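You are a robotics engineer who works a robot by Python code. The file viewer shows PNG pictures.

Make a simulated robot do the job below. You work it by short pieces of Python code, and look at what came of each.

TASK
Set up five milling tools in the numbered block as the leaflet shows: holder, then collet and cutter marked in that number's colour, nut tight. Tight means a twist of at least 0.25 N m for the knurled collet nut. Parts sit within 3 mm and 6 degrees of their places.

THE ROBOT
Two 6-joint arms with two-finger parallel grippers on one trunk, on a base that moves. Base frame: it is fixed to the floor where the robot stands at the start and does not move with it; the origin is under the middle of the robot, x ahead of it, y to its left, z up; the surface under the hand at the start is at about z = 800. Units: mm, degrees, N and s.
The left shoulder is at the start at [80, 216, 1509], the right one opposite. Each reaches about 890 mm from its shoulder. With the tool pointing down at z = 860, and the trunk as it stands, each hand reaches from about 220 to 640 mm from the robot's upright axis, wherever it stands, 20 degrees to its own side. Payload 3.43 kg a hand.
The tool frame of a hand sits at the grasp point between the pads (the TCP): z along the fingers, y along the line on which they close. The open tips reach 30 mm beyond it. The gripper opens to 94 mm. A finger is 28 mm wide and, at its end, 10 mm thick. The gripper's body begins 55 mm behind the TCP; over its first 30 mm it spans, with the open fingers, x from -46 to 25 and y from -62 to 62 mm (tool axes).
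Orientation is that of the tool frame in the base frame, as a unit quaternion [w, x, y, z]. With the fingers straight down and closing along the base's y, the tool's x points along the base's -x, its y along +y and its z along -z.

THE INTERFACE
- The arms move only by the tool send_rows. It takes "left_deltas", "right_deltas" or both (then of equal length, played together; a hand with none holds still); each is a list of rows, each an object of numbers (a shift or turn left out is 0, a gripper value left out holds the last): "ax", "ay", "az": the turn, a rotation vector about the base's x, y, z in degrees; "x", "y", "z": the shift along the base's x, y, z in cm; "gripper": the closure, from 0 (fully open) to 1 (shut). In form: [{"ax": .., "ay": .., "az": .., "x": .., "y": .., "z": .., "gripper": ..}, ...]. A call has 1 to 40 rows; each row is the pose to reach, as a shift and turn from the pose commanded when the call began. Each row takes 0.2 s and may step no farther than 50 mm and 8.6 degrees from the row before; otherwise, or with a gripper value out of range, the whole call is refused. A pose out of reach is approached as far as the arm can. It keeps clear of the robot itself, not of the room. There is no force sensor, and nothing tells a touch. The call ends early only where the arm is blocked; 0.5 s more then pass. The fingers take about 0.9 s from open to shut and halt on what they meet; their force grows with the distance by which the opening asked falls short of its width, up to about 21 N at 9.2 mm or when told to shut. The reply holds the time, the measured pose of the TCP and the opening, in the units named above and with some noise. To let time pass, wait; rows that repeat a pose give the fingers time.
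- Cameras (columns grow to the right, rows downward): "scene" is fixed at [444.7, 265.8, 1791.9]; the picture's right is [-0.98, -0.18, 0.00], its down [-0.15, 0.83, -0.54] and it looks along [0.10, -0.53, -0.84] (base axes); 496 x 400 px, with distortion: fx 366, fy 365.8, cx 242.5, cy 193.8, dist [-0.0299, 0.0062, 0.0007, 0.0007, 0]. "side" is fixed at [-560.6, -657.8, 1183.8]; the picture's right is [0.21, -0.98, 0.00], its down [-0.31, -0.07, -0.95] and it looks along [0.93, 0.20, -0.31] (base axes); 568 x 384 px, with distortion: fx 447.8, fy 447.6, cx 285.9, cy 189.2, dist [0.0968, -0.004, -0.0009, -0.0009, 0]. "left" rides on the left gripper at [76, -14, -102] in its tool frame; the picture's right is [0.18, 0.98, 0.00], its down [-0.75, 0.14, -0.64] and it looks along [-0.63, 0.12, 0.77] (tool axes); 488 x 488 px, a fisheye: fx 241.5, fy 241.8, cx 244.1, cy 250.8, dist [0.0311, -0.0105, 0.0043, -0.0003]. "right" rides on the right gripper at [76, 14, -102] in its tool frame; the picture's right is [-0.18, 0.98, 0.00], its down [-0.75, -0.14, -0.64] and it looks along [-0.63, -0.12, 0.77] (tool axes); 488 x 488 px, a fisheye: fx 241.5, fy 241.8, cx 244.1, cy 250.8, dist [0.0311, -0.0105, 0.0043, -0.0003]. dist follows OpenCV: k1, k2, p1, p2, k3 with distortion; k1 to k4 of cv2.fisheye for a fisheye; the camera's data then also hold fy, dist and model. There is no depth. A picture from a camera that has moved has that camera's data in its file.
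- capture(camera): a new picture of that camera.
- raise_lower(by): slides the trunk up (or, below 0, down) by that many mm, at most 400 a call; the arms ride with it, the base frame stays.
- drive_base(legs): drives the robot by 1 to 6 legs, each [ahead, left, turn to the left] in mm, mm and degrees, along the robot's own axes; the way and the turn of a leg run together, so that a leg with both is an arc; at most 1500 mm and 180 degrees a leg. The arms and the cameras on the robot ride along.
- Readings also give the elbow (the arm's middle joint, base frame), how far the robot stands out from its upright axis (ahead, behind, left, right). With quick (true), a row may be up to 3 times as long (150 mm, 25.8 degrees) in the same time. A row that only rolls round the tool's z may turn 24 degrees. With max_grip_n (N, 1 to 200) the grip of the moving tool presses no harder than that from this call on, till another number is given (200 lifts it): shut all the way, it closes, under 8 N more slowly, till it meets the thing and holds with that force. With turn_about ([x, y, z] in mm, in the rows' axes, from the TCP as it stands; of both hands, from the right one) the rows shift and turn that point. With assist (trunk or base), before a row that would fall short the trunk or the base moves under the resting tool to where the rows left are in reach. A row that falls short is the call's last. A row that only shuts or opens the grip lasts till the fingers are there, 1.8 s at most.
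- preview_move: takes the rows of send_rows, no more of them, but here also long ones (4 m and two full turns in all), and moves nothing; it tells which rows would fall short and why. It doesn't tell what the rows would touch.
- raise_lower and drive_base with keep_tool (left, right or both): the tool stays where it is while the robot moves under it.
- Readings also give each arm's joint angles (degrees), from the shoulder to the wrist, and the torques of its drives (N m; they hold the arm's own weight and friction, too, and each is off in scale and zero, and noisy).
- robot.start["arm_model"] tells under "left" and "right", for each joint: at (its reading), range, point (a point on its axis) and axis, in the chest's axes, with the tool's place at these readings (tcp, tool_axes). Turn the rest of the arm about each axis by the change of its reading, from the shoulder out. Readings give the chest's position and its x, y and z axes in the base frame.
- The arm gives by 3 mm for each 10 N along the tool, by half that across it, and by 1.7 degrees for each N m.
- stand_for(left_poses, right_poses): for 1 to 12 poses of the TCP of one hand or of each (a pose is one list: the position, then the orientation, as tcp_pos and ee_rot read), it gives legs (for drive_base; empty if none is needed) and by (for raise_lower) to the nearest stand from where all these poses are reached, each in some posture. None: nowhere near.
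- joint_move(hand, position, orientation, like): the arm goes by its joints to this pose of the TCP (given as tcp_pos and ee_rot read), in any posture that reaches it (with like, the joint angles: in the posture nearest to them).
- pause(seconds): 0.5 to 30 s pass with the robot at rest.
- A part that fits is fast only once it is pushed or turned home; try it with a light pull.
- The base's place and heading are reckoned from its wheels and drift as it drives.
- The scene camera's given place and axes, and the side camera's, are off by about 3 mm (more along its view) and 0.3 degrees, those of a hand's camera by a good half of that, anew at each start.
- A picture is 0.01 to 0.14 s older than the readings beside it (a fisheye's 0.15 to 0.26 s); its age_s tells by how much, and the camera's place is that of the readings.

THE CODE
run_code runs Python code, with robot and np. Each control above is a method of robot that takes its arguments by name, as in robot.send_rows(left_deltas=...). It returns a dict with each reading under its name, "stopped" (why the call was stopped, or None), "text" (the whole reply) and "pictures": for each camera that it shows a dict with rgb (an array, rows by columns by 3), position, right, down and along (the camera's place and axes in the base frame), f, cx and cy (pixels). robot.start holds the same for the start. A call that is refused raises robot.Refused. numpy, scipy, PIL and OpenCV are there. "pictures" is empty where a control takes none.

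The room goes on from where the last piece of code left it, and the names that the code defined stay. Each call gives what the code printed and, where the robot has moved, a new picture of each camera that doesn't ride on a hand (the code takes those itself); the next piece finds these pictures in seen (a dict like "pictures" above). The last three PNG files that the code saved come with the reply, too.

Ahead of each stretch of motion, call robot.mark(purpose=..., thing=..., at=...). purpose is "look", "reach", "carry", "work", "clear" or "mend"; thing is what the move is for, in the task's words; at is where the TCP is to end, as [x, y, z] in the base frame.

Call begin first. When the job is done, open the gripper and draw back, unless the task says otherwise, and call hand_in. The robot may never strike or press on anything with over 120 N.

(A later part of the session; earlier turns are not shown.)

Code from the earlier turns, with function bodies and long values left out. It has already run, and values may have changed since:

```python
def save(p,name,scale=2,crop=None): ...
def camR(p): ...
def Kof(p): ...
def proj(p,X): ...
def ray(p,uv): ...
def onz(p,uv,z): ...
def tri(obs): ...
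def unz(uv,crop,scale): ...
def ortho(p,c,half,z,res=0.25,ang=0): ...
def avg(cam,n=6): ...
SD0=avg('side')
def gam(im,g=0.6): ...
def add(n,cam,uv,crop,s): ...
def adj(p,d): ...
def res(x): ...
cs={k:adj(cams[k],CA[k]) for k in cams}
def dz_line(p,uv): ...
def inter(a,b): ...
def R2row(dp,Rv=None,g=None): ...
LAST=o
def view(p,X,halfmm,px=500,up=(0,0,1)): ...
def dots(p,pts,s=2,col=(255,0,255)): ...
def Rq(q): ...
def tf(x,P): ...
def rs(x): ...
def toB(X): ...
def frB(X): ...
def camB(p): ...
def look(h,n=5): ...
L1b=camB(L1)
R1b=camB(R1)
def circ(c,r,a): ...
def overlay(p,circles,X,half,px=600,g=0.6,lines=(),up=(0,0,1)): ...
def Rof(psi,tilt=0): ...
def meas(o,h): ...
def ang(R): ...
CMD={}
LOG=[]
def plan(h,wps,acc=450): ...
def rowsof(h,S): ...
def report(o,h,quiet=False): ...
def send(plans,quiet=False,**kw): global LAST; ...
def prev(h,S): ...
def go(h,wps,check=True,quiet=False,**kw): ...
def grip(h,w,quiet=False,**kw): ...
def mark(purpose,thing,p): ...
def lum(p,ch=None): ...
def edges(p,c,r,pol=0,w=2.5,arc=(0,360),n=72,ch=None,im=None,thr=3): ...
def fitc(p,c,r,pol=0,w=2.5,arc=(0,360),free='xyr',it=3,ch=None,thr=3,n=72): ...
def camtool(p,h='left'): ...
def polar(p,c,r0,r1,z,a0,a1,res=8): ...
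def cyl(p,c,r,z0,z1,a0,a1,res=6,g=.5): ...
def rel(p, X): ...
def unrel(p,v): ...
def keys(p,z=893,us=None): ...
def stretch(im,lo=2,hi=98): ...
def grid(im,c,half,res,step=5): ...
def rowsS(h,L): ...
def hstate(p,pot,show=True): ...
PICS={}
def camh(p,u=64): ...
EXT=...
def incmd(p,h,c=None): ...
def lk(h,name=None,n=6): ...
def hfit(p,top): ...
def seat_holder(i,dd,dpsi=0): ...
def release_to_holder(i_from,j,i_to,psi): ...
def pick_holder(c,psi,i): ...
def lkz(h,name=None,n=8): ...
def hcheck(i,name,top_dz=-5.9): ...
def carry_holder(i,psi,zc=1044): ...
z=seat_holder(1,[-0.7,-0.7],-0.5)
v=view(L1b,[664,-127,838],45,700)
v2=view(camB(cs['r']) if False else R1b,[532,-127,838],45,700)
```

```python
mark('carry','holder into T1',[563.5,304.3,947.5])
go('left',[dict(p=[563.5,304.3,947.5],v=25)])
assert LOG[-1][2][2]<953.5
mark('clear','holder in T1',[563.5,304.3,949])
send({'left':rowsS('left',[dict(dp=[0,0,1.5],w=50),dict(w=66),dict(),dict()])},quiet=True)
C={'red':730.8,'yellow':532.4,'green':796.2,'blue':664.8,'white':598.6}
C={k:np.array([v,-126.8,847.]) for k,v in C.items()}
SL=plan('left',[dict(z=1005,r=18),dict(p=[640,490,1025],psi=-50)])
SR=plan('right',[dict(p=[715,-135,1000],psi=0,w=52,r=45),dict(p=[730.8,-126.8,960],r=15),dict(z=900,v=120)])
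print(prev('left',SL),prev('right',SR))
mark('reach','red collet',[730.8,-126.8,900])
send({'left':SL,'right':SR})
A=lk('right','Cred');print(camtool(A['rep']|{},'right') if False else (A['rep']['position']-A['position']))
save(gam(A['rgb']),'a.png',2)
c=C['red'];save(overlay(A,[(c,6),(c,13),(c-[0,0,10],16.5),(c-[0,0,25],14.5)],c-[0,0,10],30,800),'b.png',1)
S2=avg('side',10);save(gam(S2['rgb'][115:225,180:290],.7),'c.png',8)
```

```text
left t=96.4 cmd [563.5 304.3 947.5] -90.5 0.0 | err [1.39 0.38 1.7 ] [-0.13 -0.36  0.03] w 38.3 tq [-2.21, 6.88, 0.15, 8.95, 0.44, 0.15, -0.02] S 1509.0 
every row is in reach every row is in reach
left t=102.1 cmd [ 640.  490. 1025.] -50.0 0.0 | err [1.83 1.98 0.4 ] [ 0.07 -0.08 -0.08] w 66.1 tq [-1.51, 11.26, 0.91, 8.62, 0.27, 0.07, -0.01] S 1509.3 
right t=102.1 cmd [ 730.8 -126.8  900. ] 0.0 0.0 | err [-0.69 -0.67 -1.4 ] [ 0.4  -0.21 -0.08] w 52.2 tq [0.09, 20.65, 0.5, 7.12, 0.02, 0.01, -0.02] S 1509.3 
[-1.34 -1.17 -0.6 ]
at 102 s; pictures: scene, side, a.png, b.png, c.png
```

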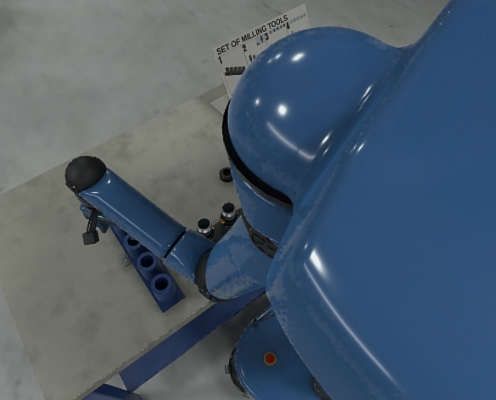

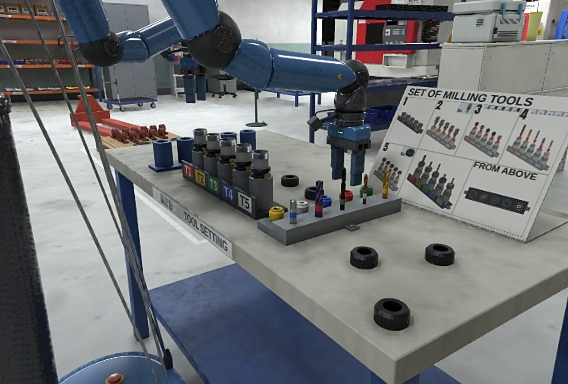

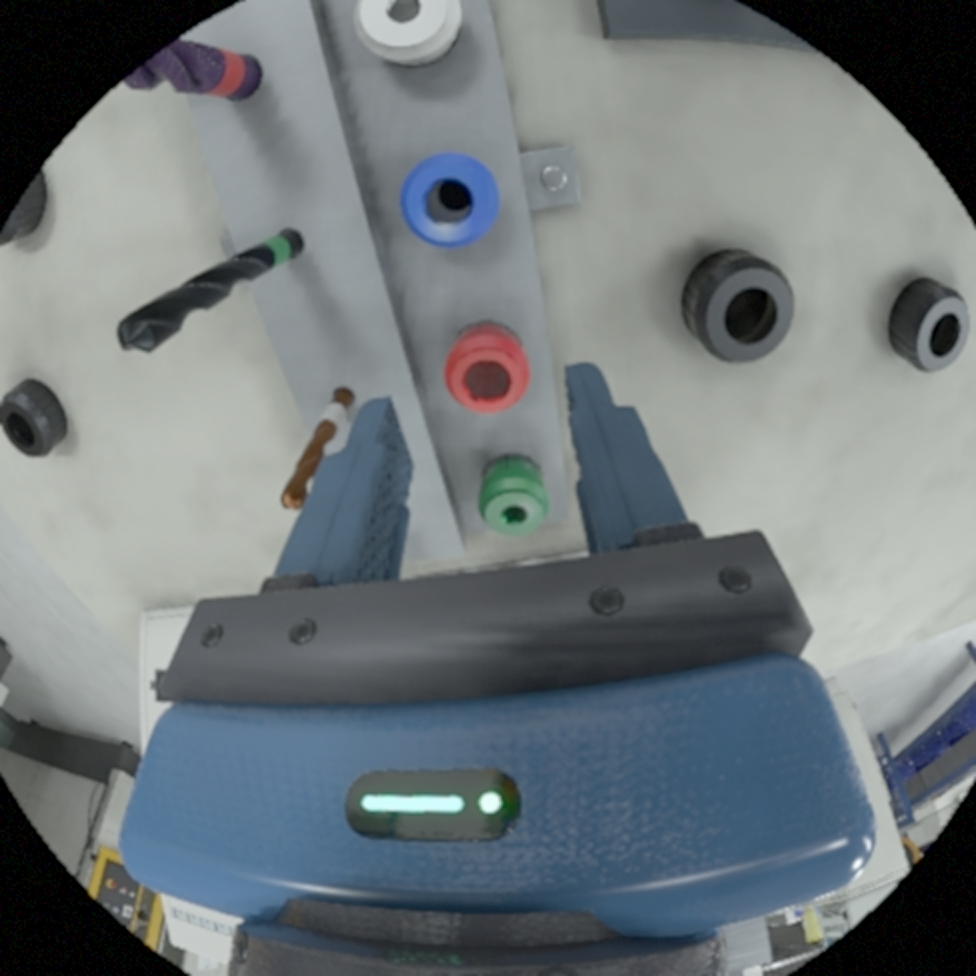

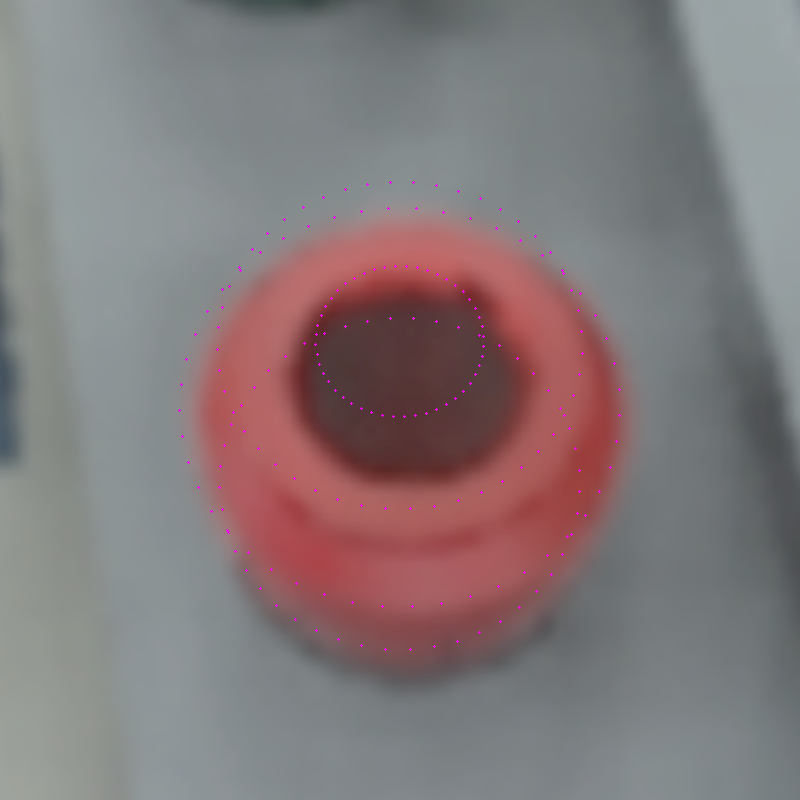

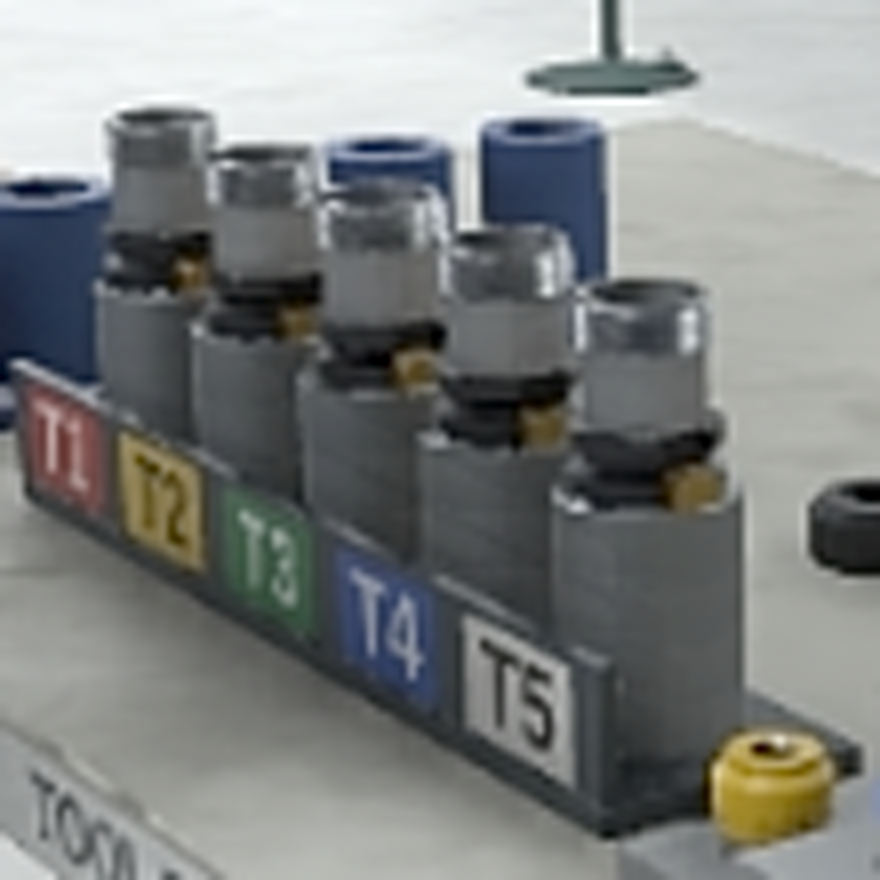

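```python
CH={'red':[1,-.5,-.5],'blue':[-.7,-.3,1],'green':[-.7,1,-.3],'yellow':[.6,.4,-1],'white':[.33,.34,.33]}
for z in (834,837,840):
    b=fitc(A,[663,-127.5,z],16.3,-1,3,ch=CH['blue'],thr=2);r=fitc(A,[728,-127.5,z],16.3,-1,3,ch=CH['red'],thr=2);print(b,r)
ims=[]
for k in ('white','blue','red','green'):
    ims.append(gam(view(A,C[k]-[1.5,0,6],24,450)['rgb'],.8))
save(np.vstack([np.hstack(ims[:2]),np.hstack(ims[2:])]),'a.png',1.3)
ims=[gam(view(A,[725,-13,812],35,600)['rgb'],.45),gam(view(A,[737,111,812],35,600)['rgb'],.45)]
save(np.hstack(ims),'b.png',1)
v=view(camB(SD0) if False else A,[664,-187,885],62,900);save(gam(v['rgb']),'c.png',1)
```

```text
(array([ 664.83, -127.58,  834.  ]), np.float64(16.32), 72, 0.053) (array([ 731.04, -127.66,  834.  ]), np.float64(16.42), 67, 0.128)
(array([ 664.64, -127.31,  837.  ]), np.float64(16.03), 72, 0.054) (array([ 729.69, -127.39,  837.  ]), np.float64(16.12), 67, 0.121)
(array([ 664.46, -127.05,  840.  ]), np.float64(15.74), 72, 0.052) (array([ 728.32, -127.11,  840.  ]), np.float64(15.83), 67, 0.123)
at 102 s; pictures: a.png, b.png, c.png
```

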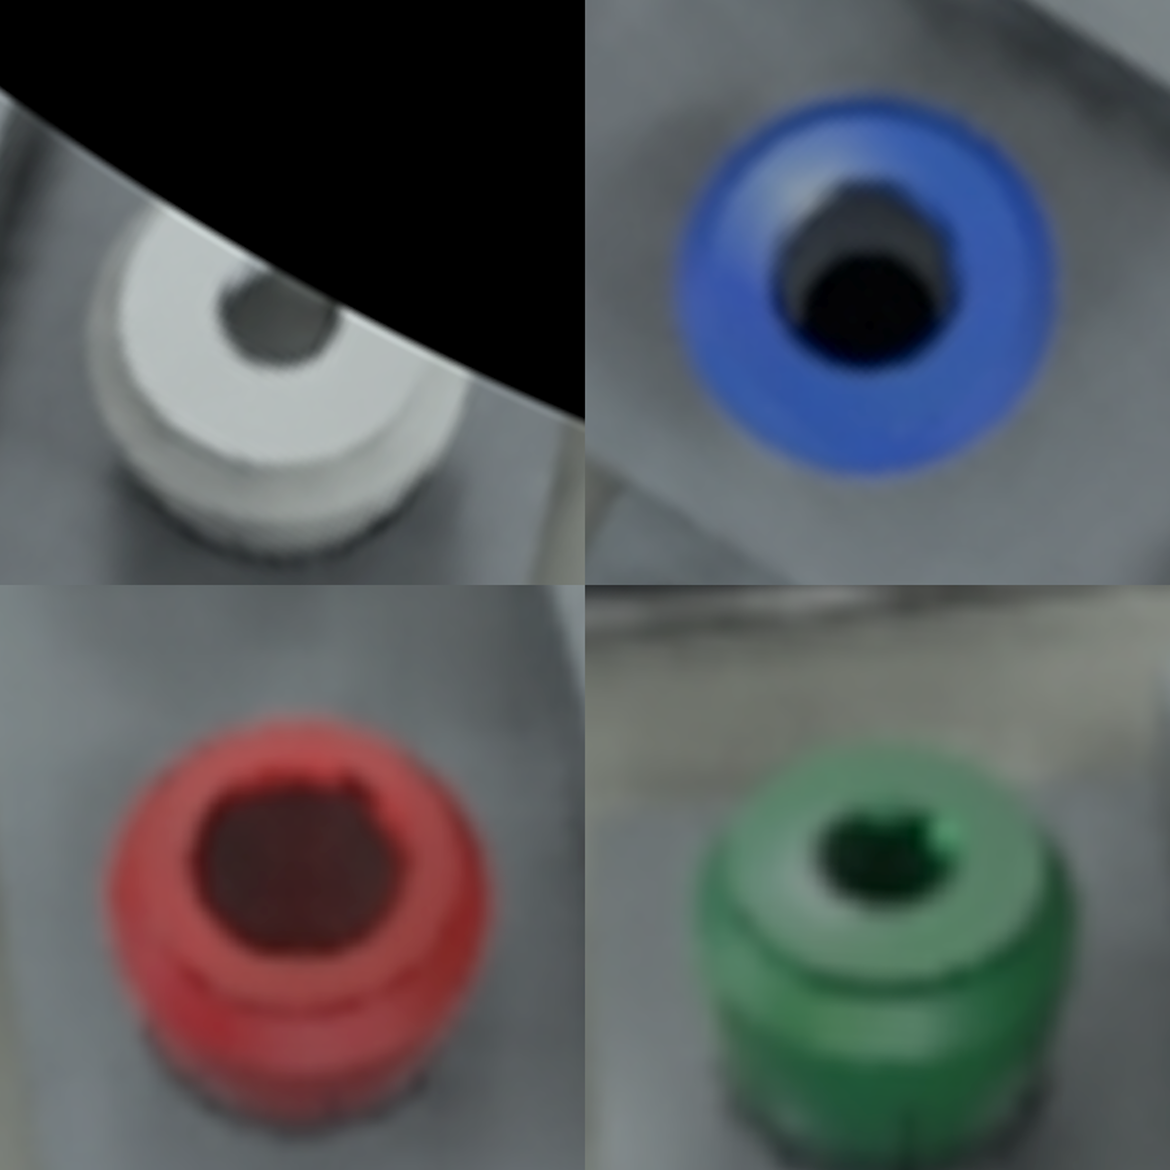

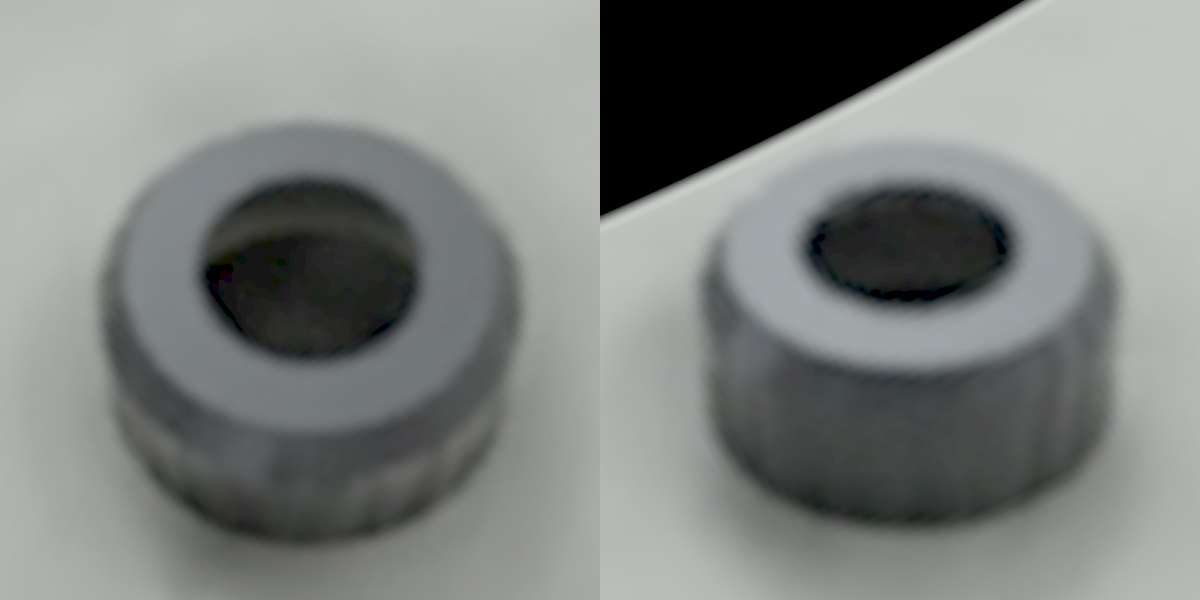

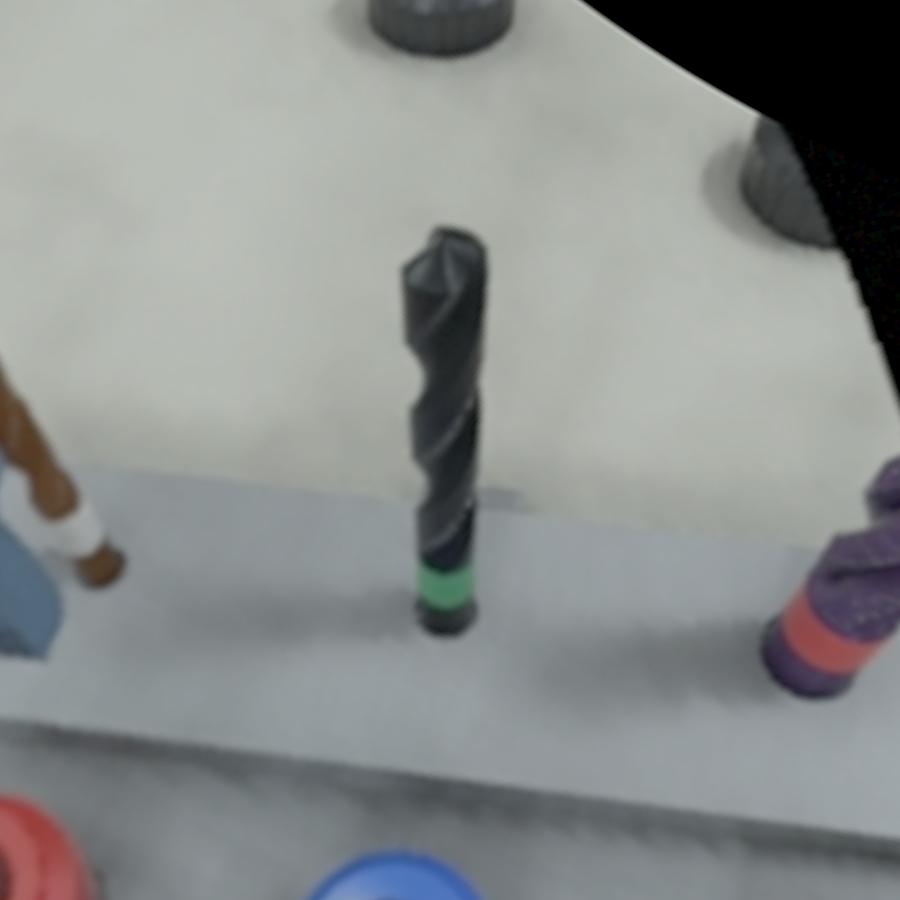

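```python
for z in (842,845,848):
    w=fitc(A,[598.8,-127.3,z],13.4,-1,2.5,arc=(200,420),thr=2)
    b=fitc(A,[664.4,-127,z],7,1,2.5,ch=CH['blue'],thr=2);r=fitc(A,[730,-127,z],8.3,1,2.5,arc=(90,270),ch=[1,0,0],thr=2)
    g=fitc(A,[795,-127,z],13.4,-1,2.5,arc=(100,260),ch=[0,1,0],thr=1.5)
    print(z,w,b,r,g,sep='\n   ')
def prof(c,P): return [(np.array([c[0],c[1],c[2]-d]),r) for d,r in P]
PR=[(0,13.4),(10.5,16.4)]
save(np.hstack([overlay(A,prof([730.8,-127.6,845],PR),[730.8,-127.6,838],22,600,.8),overlay(A,prof([796.7,-127.7,845],PR),[796.7,-127.7,838],22,600,.8)]),'a.png',1)
S2=avg('side',16);save(gam(S2['rgb'][195:228,260:318],.8),'c.png',20)
```

```text
842
   (array([ 599.11, -127.42,  842.  ]), np.float64(12.92), 56, 0.021)
   (array([ 664.85, -127.27,  842.  ]), np.float64(7.34), 69, 0.1)
   (array([ 730.02, -127.46,  842.  ]), np.float64(8.66), 72, 0.089)
   (array([ 795.86, -127.94,  842.  ]), np.float64(12.69), 72, 0.076)
845
   (array([ 600.13, -127.14,  845.  ]), np.float64(12.69), 56, 0.022)
   (array([ 664.64, -126.97,  845.  ]), np.float64(7.19), 69, 0.095)
   (array([ 728.61, -127.17,  845.  ]), np.float64(8.5), 72, 0.089)
   (array([ 793.2 , -127.65,  845.  ]), np.float64(12.43), 72, 0.077)
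848
   (array([ 601.16, -126.87,  848.  ]), np.float64(12.44), 56, 0.022)
   (array([ 664.46, -126.71,  848.  ]), np.float64(7.07), 69, 0.104)
   (array([ 727.2, -126.9,  848. ]), np.float64(8.35), 72, 0.089)
   (array([ 790.59, -127.36,  848.  ]), np.float64(12.22), 72, 0.081)
at 102 s; pictures: a.png, c.png
```

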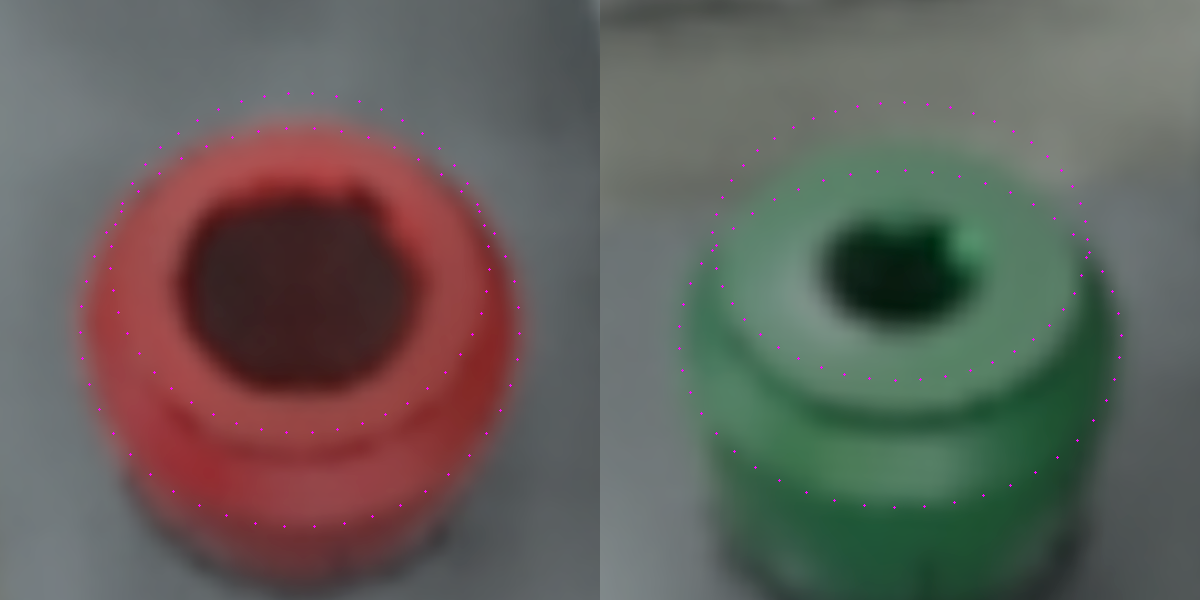

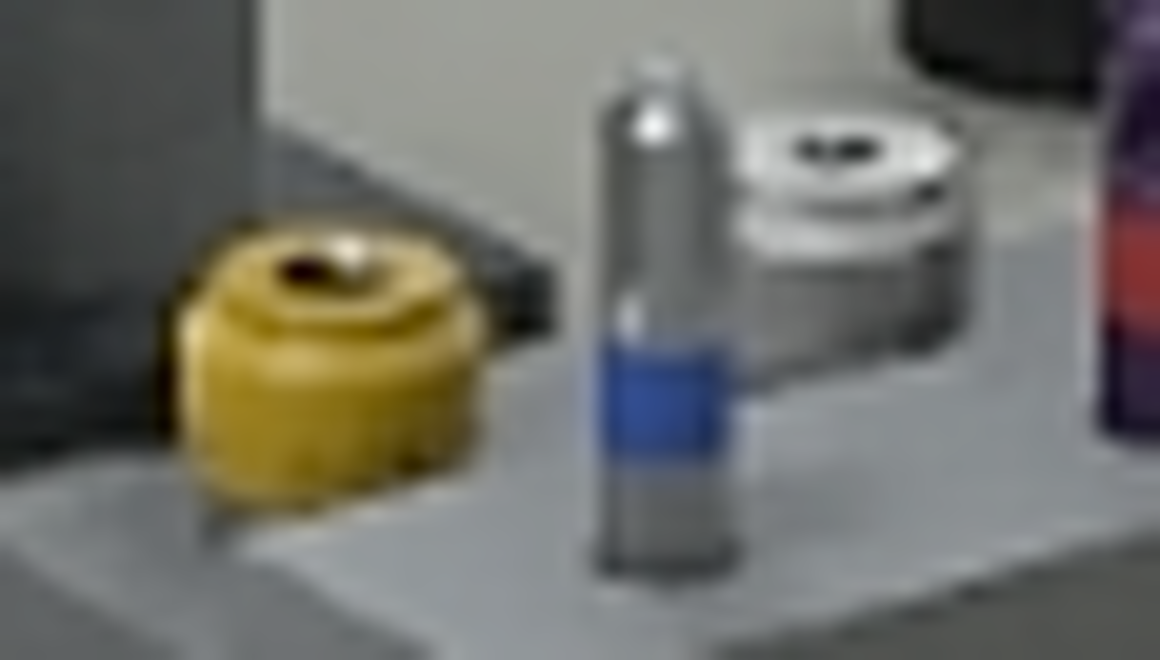

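```python
EXT['right']['t']=np.array([76.1,15.0,-105.5])
A=incmd(A,'right');PICS['Cred']=A
ZC=836.7
b=fitc(A,[664,-127,ZC],16.3,-1,3,ch=CH['blue'],thr=2);r=fitc(A,[730.5,-127,ZC],16.3,-1,3,ch=CH['red'],thr=2);print(b,r)
g=np.array([r[0][0]-.3,r[0][1],863.8]);mark('reach','red collet',g)
go('right',[dict(p=[g[0],g[1],880],v=100,r=8),dict(p=g,v=70)])
grip('right',0)
B=lk('right','Cred_grip')
r2=fitc(B,r[0],16.3,-1,3,ch=CH['red'],thr=2);print(r2)
save(gam(B['rgb'][110:290,160:330],.7),'a.png',5)
S2=avg('side',10);save(gam(S2['rgb'][150:225,315:385],.7),'c.png',12)
```

```text
(array([ 665.21, -126.85,  836.7 ]), np.float64(16.28), 72, 0.062) (array([ 731.26, -126.91,  836.7 ]), np.float64(16.38), 66, 0.109)
right t=103.2 cmd [ 730.96 -126.91  863.8 ] 0.0 0.0 | err [-1.55 -0.4  -0.1 ] [-0.22 -0.06 -0.15] w 52.2 tq [-0.47, 21.11, 0.86, 6.78, 0.01, -0.05, 0.09] S 1509.3 
right t=104.3 cmd [ 730.96 -126.91  863.8 ] 0.0 0.0 | err [-1.56 -0.97  0.  ] [-0.22 -0.06 -0.15] w 31.0 tq [-0.08, 22.19, 0.63, 6.6, -0.04, -0.12, 0.04] S 1509.3 
(array([ 733.3 , -127.21,  836.7 ]), np.float64(17.59), 34, 0.326)
at 104 s; pictures: scene, side, a.png, c.png
```

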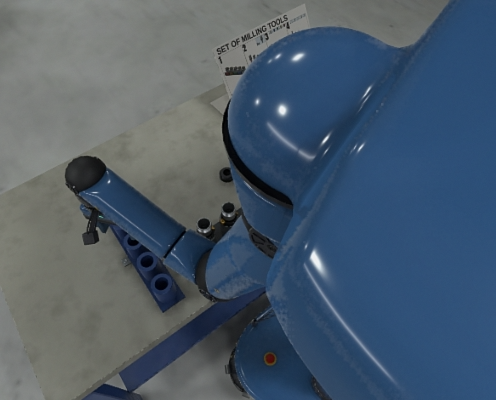

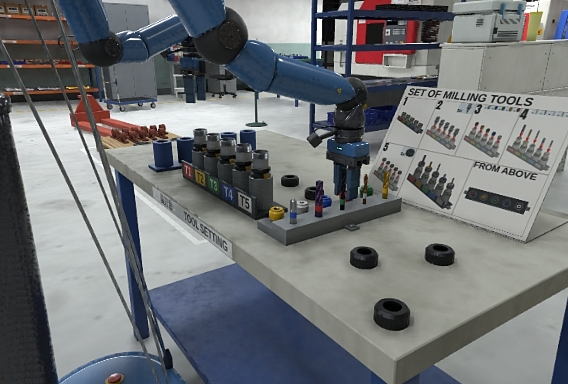

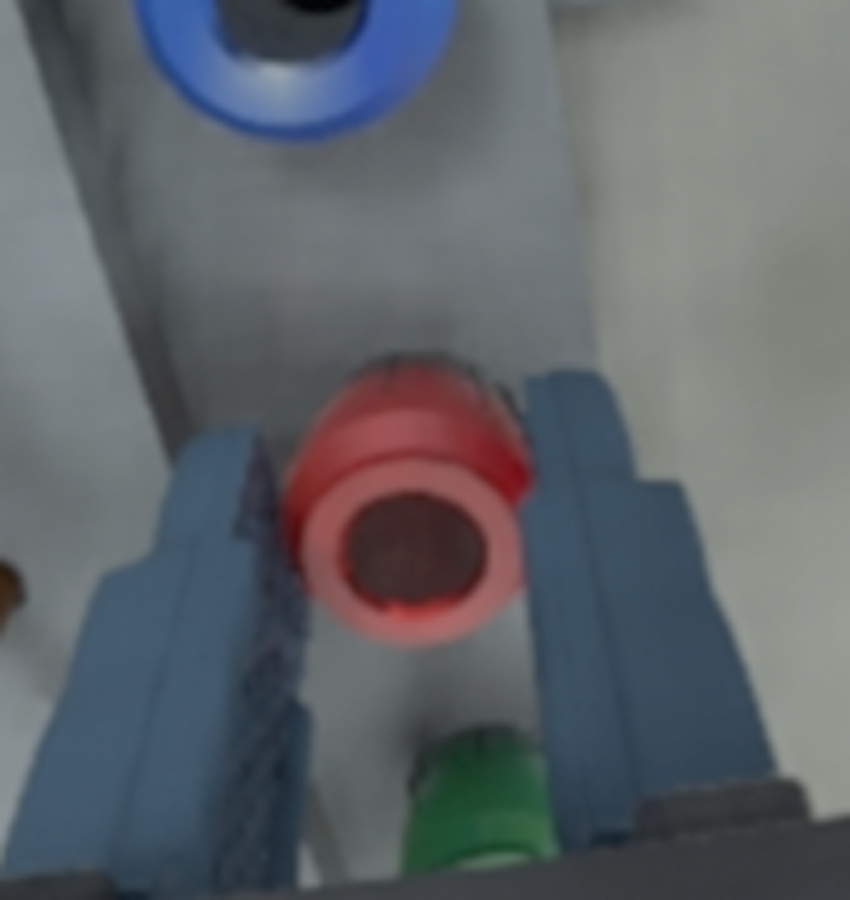

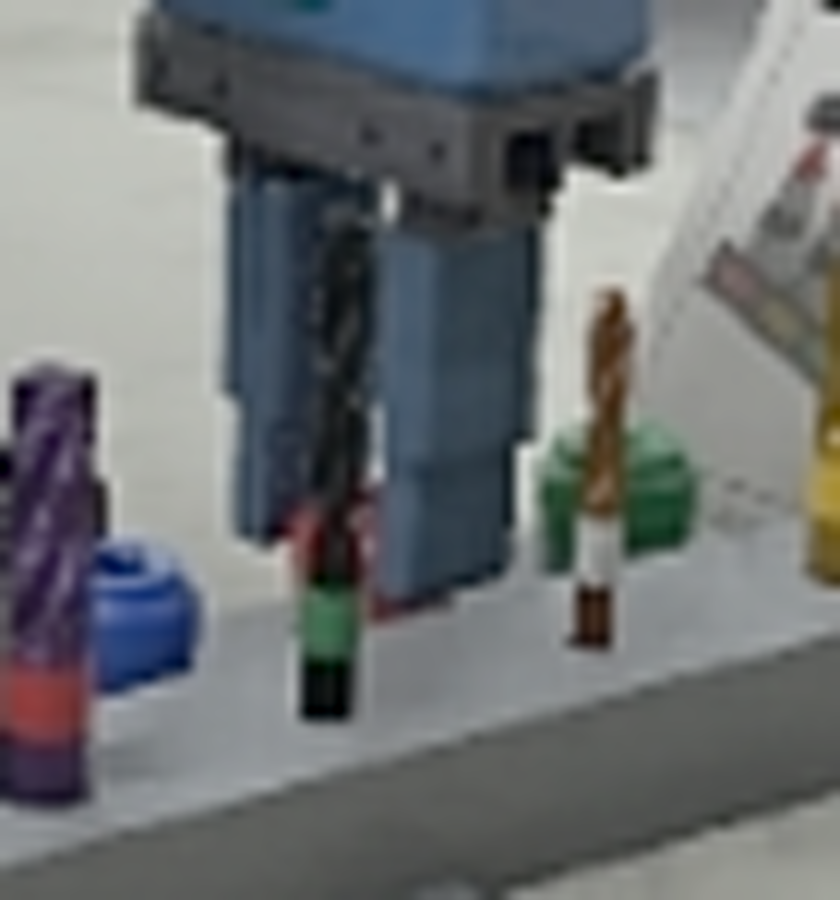

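```python
HT={i:np.array([565.5,304.0-80.05*(i-1),946.]) for i in range(1,6)}
def carry_collet(i,name,psi=None,zc=1018):
    g=CMD['right']['p'].copy();e=np.r_[HT[i][:2],zc];psi=CMD['right']['psi'] if psi is None else psi
    mark('carry',f'{name} collet to T{i}',e)
    wp=[dict(z=925,r=30,v=150)]
    if i<=3: wp+=[dict(p=[max(g[0]-40,625),g[1]+110,zc+4],r=70,tilt=0)]
    else: wp+=[dict(p=[g[0],g[1]+25,zc+6],r=35,tilt=0)]
    go('right',wp+[dict(p=e,psi=psi)])
carry_collet(1,'red')
A=lkz('right','T1collet')
save(gam(A['rgb']),'a.png',2)
c=A['cmd']['p'];print(c)
save(overlay(A,[(HT[1],20),(HT[1],16.35),(c-[0,0,20.5],13),(c-[0,0,27],16.4),(c-[0,0,60],12)],HT[1]+[0,0,25],40,900),'b.png',1)
print(fitc(A,HT[2],16.35,1,3,free='xyz'))
```

```text
right t=108.4 cmd [ 565.5  304.  1018. ] 0.0 0.0 | err [-0.76  0.4  -0.1 ] [-0.22 -0.02 -0.26] w 30.8 tq [0.52, 23.57, 0.61, 7.87, 0.16, -0.1, -0.06] S 1509.3 
[ 565.5  304.  1017.3]
(array([565.65, 224.61, 944.62]), 16.35, 71, 0.064)
at 108 s; pictures: scene, side, a.png, b.png
```

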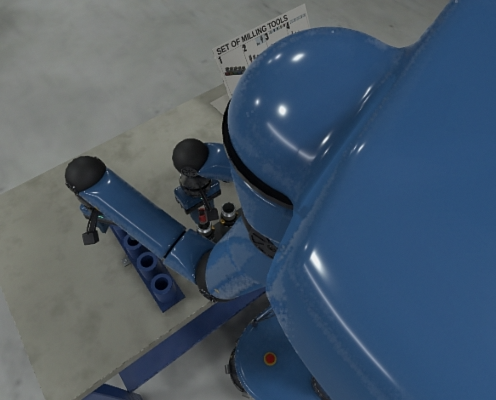

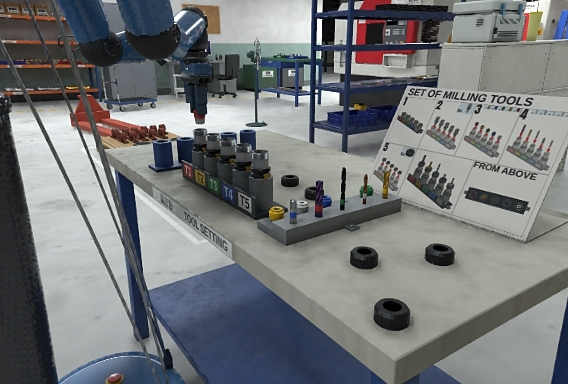

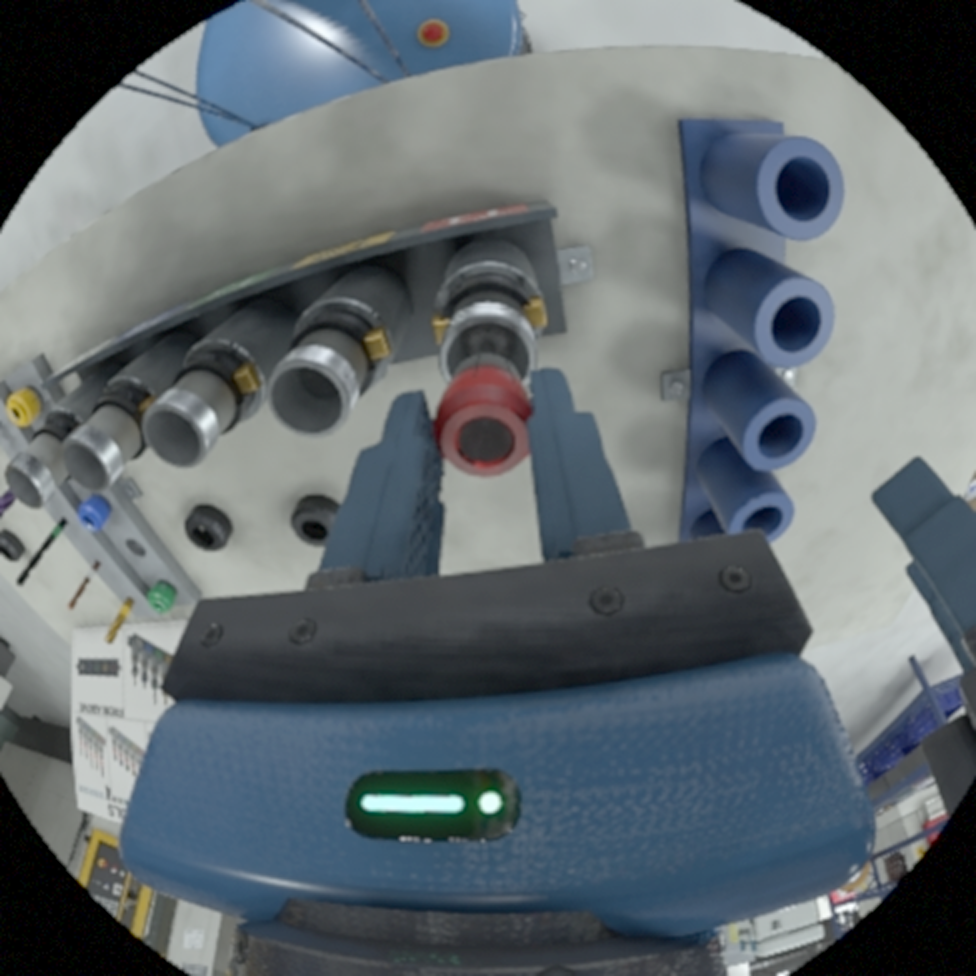

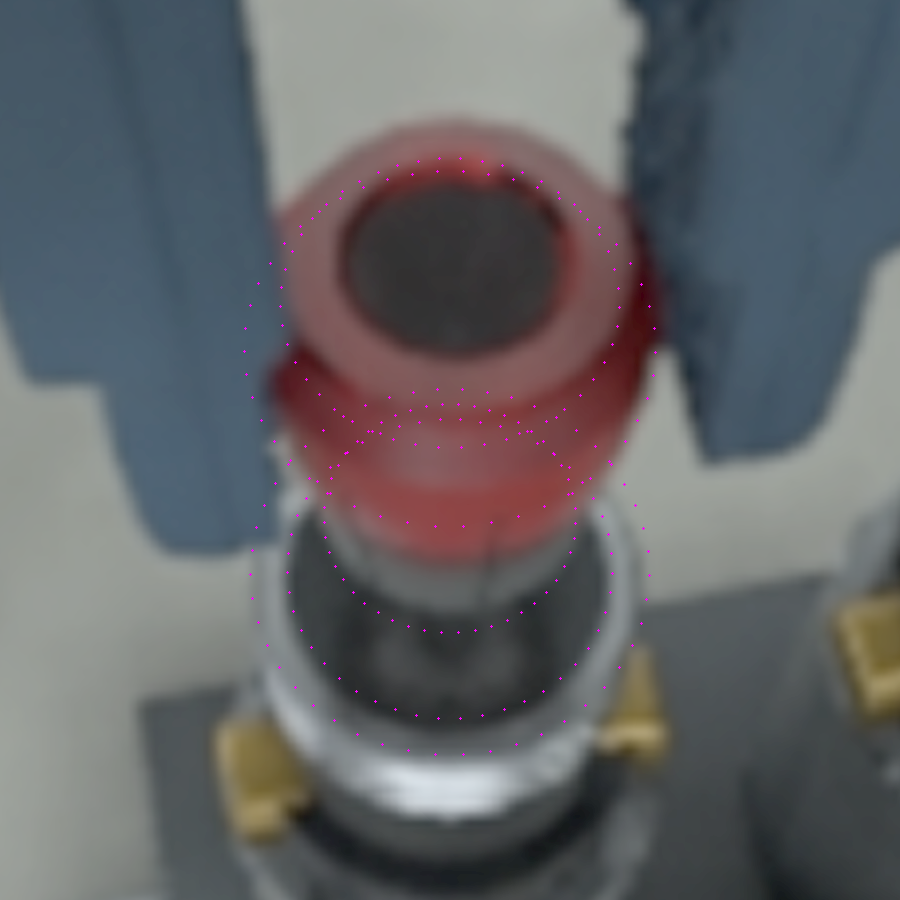

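```python
A0=PICS['Cred'];B=PICS['Cred_grip']
for z in (842,844,846,848):
    print(z,fitc(A0,[730.5,-127,z],8.6,1,2.5,arc=(70,290),ch=[1,0,0],thr=2),fitc(B,[732-(z-844)*.6,-127,z],8.6,1,3,arc=(70,290),ch=[1,0,0],thr=2))
for z in (842,844,846,848):
    print(z,fitc(A0,[730.5,-127,z],13.4,-1,2,arc=(-60,60),ch=CH['red'],thr=1.5,free='xy'),fitc(B,[732.5-(z-844)*.6,-127,z],13.4,-1,3,arc=(-60,60),ch=CH['red'],thr=1.5,free='xy'))
print(fitc(A,HT[1]-[0,0,1.4],16.35,1,3,arc=(80,280),free='xy'))
print('blue',fitc(B,[665,-127,ZC],16.3,-1,3,ch=CH['blue'],thr=2,free='xyz'),fitc(A0,[665,-127,ZC],16.3,-1,3,ch=CH['blue'],thr=2,free='xyz'))
```

```text
842 (array([ 731.47, -126.93,  842.  ]), np.float64(8.78), 72, 0.082) (array([ 735.02, -128.09,  842.  ]), np.float64(9.25), 72, 0.067)
844 (array([ 730.54, -126.75,  844.  ]), np.float64(8.68), 72, 0.086) (array([ 733.76, -127.84,  844.  ]), np.float64(9.11), 72, 0.065)
846 (array([ 729.6 , -126.56,  846.  ]), np.float64(8.57), 72, 0.081) (array([ 732.51, -127.59,  846.  ]), np.float64(8.96), 72, 0.079)
848 (array([ 728.66, -126.38,  848.  ]), np.float64(8.46), 72, 0.087) (array([ 731.25, -127.33,  848.  ]), np.float64(8.82), 72, 0.079)
842 (array([ 731.72, -126.88,  842.  ]), 13.4, 67, 0.098) (array([ 735.46, -128.3 ,  842.  ]), 13.4, 70, 0.062)
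844 (array([ 730.62, -126.64,  844.  ]), 13.4, 68, 0.098) (array([ 733.97, -128.01,  844.  ]), 13.4, 72, 0.067)
846 (array([ 729.51, -126.42,  846.  ]), 13.4, 70, 0.089) (array([ 732.46, -127.71,  846.  ]), 13.4, 72, 0.074)
848 (array([ 728.38, -126.19,  848.  ]), 13.4, 72, 0.085) (array([ 730.96, -127.4 ,  848.  ]), 13.4, 72, 0.074)
(array([564.5 , 304.52, 944.6 ]), 16.35, 69, 0.067)
blue (array([ 665.91, -127.16,  841.5 ]), 16.3, 72, 0.047) (array([ 665.22, -126.86,  836.56]), 16.3, 72, 0.052)
at 108 s; pictures: none, as the robot has not moved
```

```python
def still(h,name=None,n=8):
    global LAST
    z0=toB(LAST[h+'_tcp_pos'])[2];o=robot.pause(seconds=0.5);LAST=o;report(o,h,True)
    p=look(h,n);c=dict(CMD[h]);R_=Rof(c['psi'],c['tilt'])
    z=(z0+toB(o[h+'_tcp_pos'])[2]+(p['position']-R_@np.array([76.3,14.3*(1 if h=='right' else -1),-103.2]))[2])/3
    c['p']=np.r_[c['p'][:2],z];q=incmd(p,h,c);PICS[name or f'p{len(PICS)}']=q;return q
A=still('right','T1collet2');c=A['cmd']['p'];print(c)
print(fitc(A,HT[2],16.35,1,3,free='xyz'),fitc(A,HT[3],16.35,1,3,free='xyz'))
h1=fitc(A,HT[1],16.35,1,3,arc=(80,280),free='xy');print(h1)
k=fitc(A,c-[-.5,0,15.8],8.8,1,3,arc=(70,290),ch=[1,0,0],thr=2,free='xy');k2=fitc(A,c-[-.5,0,15.8],13.4,-1,2,arc=(-60,60),ch=CH['red'],thr=1.5,free='xy');print(k,k2)
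t=k[0];save(overlay(A,[(h1[0],20),(h1[0],16.35),(t,13.4),(t-[0,0,6.6],16.4),(t-[0,0,40],12)],HT[1]+[0,0,25],40,900),'b.png',1)
```

```text
[ 565.5   304.   1018.33]
(array([565.13, 223.6 , 945.51]), 16.35, 67, 0.077) (array([562.92, 153.87, 954.99]), 16.35, 60, 0.161)
(array([563.88, 303.62, 946.  ]), 16.35, 72, 0.055)
(array([ 565.87,  303.59, 1002.53]), 8.8, 72, 0.151) (array([ 565.22,  303.62, 1002.53]), 13.4, 66, 0.09)
at 109 s; pictures: scene, side, b.png
```

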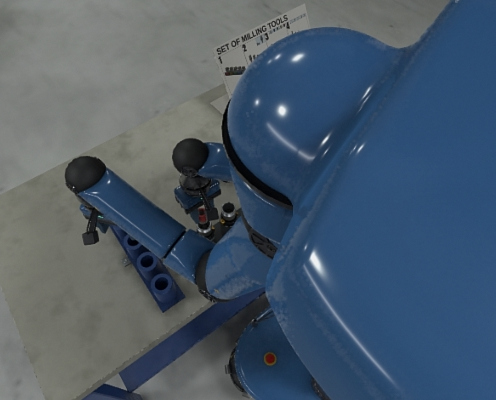

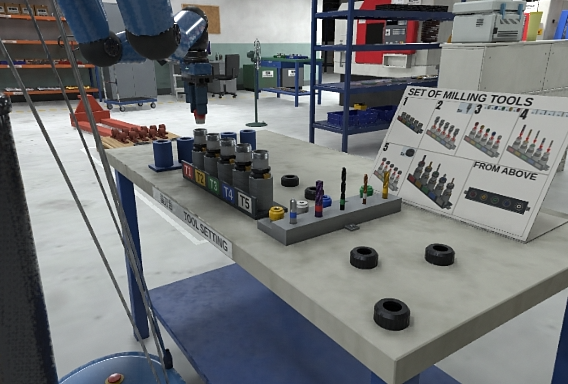

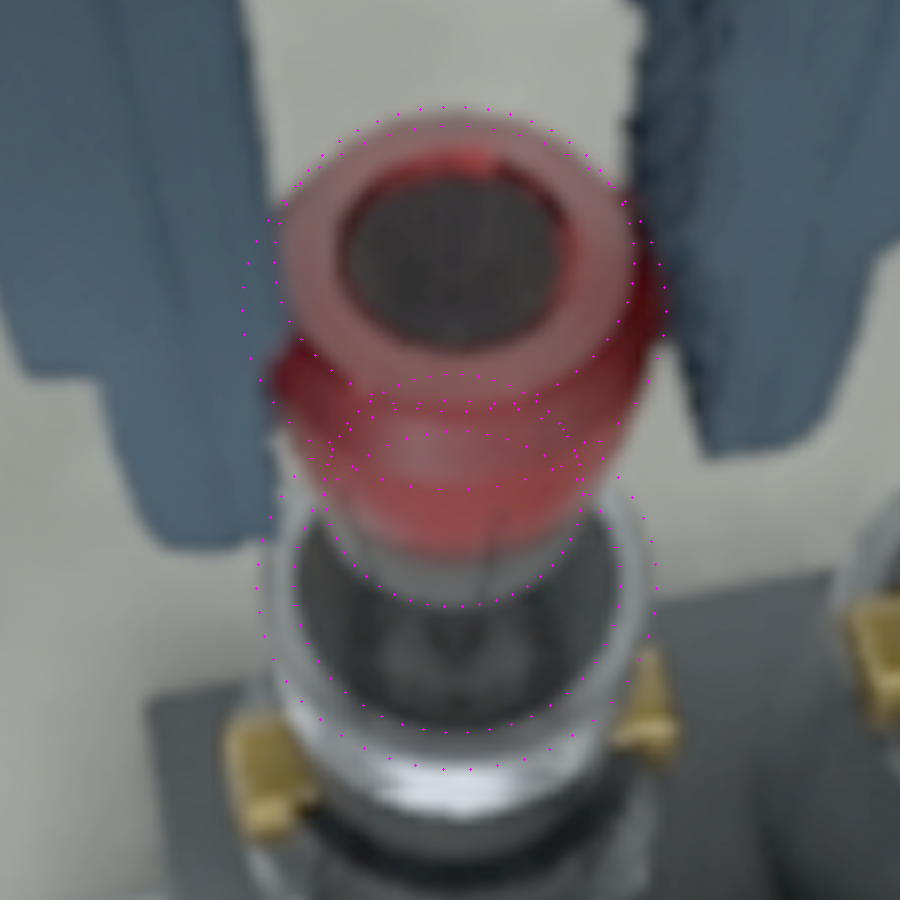

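```python
e=np.array([564.1,304.0,976.3]);mark('carry','red collet into T1',e)
go('right',[dict(p=[e[0],e[1],1005],v=80,r=5),dict(z=984,v=70,r=2),dict(p=e,v=25)])
A=still('right','T1collet3');c=A['cmd']['p'];print(c)
k=fitc(A,c-[-.5,0,15.8],8.8,1,3,arc=(70,290),ch=[1,0,0],thr=2,free='xy');print(k[0]-c,fitc(A,HT[2],16.35,1,3,free='xyz'))
save(gam(A['rgb'][110:290,160:330],.7),'a.png',5)
S2=avg('side',10);save(gam(S2['rgb'][100:175,180:235],.7),'c.png',12)
```

```text
right t=110.3 cmd [564.1 304.  976.3] 0.0 0.0 | err [-0.65 -0.27  0.6 ] [-0.22 -0.02 -0.26] w 30.8 tq [0.27, 22.99, 0.74, 7.68, 0.03, -0.05, 0.0] S 1508.4 
[564.1 304.  977. ]
[  0.4   -0.44 -15.8 ] (array([564.92, 225.03, 946.47]), 16.35, 64, 0.058)
at 111 s; pictures: scene, side, a.png, c.png
```

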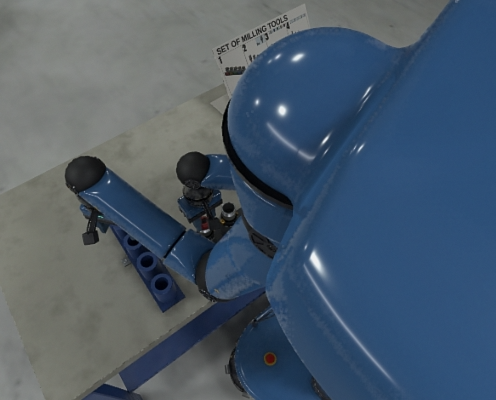

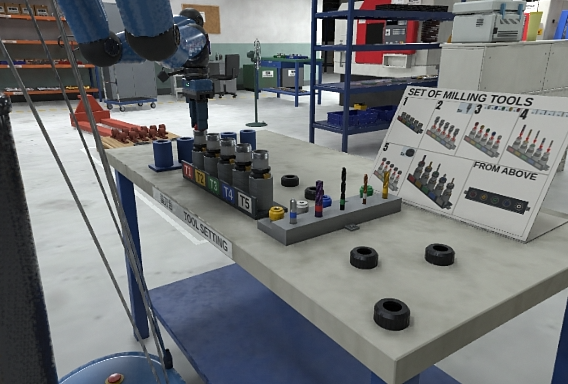

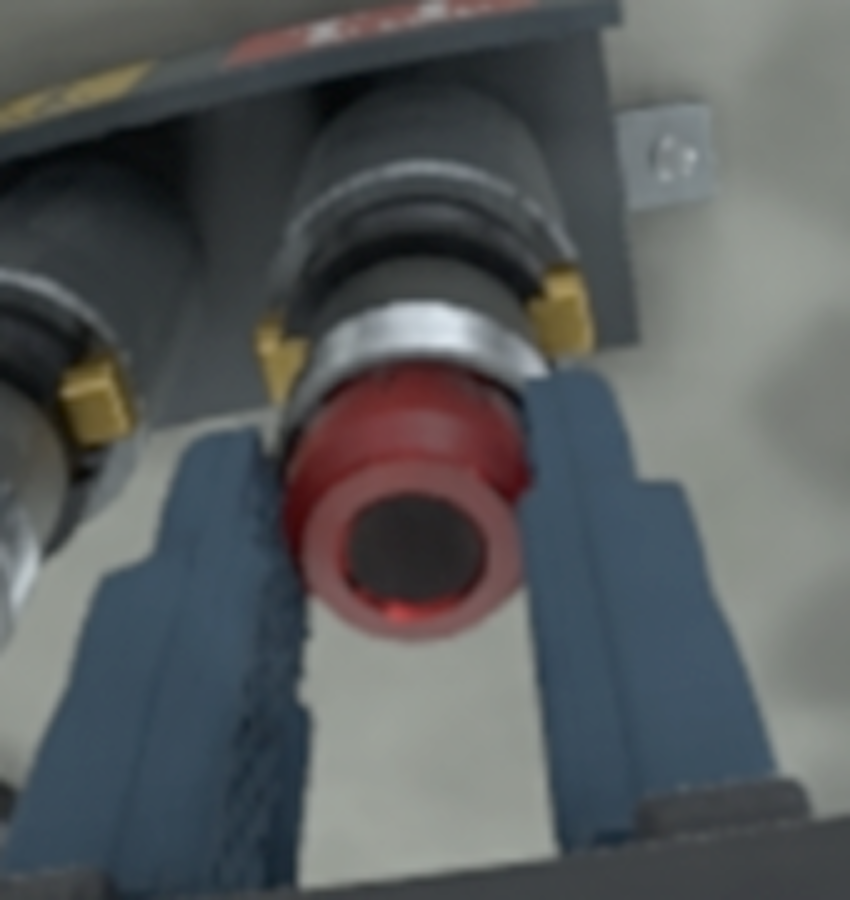

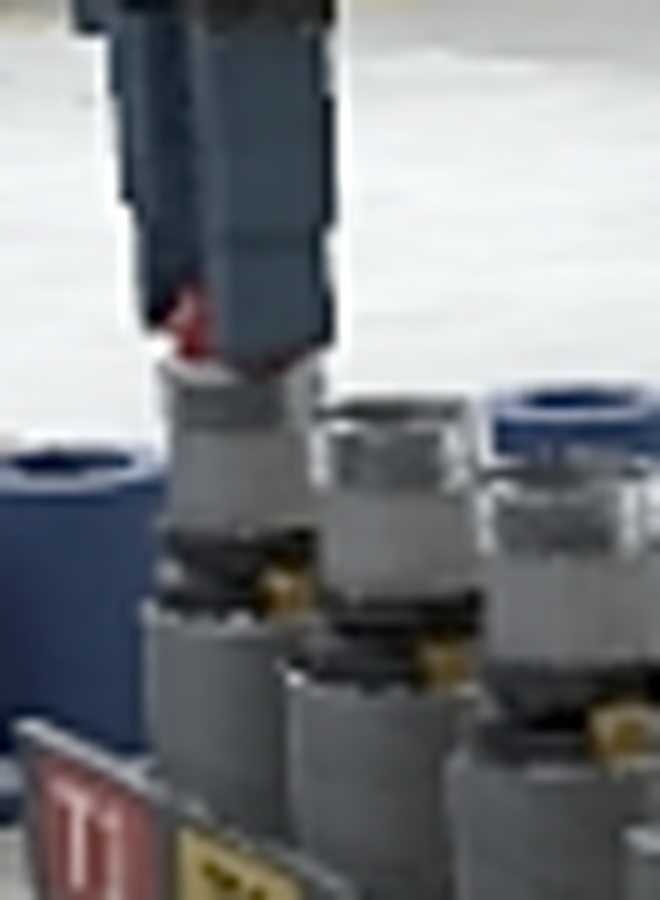

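```python
mark('carry','red collet into T1',[564.1,304,974.3])
send({'right':rowsS('right',[dict(z=974.3)])})
mark('clear','red collet in T1',[564.1,304,974.3])
grip('right',50)
A=still('right','T1collet4');c=A['cmd']['p'];print(c)
h=fitc(A,[564.5,304,946],20,-1,2.5,arc=(110,250),free='xy');print(h,fitc(A,HT[2],16.35,1,3,free='xyz'))
for z in (953,955,957):
    print(fitc(A,[565,304,z],8.8,1,3,arc=(70,290),ch=[1,0,0],thr=2),fitc(A,[565,304,z],13.4,-1,3,arc=(-60,60),ch=CH['red'],thr=1.5,free='xy'))
save(gam(A['rgb'][110:290,160:330],.7),'a.png',5)
S2=avg('side',10);save(gam(S2['rgb'][100:175,180:235],.7),'c.png',12)
```

```text
right t=111.2 cmd [564.1 304.  974.3] 0.0 0.0 | err [-0.69 -1.55  1.2 ] [-0.22 -0.02 -0.26] w 30.8 tq [0.31, 23.07, 0.74, 7.71, -0.07, 0.01, 0.03] S 1508.4 
right t=112.0 cmd [564.1 304.  974.3] 0.0 0.0 | err [-0.33 -1.34  1.  ] [-0.22 -0.02 -0.26] w 49.4 tq [-0.02, 21.36, 0.61, 7.22, 0.03, -0.04, 0.03] S 1508.4 
[564.1 304.  974.8]
(array([562.26, 306.35, 946.  ]), 20, 37, 0.169) (array([564.54, 224.46, 946.26]), 16.35, 60, 0.057)
(array([567.08, 303.06, 953.  ]), np.float64(9.23), 72, 0.07) (array([566.84, 303.06, 953.  ]), 13.4, 72, 0.085)
(array([565.87, 303.31, 955.  ]), np.float64(9.1), 72, 0.069) (array([565.35, 303.34, 955.  ]), 13.4, 72, 0.075)
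(array([564.61, 303.55, 957.  ]), np.float64(8.95), 72, 0.067) (array([563.86, 303.61, 957.  ]), 13.4, 72, 0.083)
at 113 s; pictures: scene, side, a.png, c.png
```

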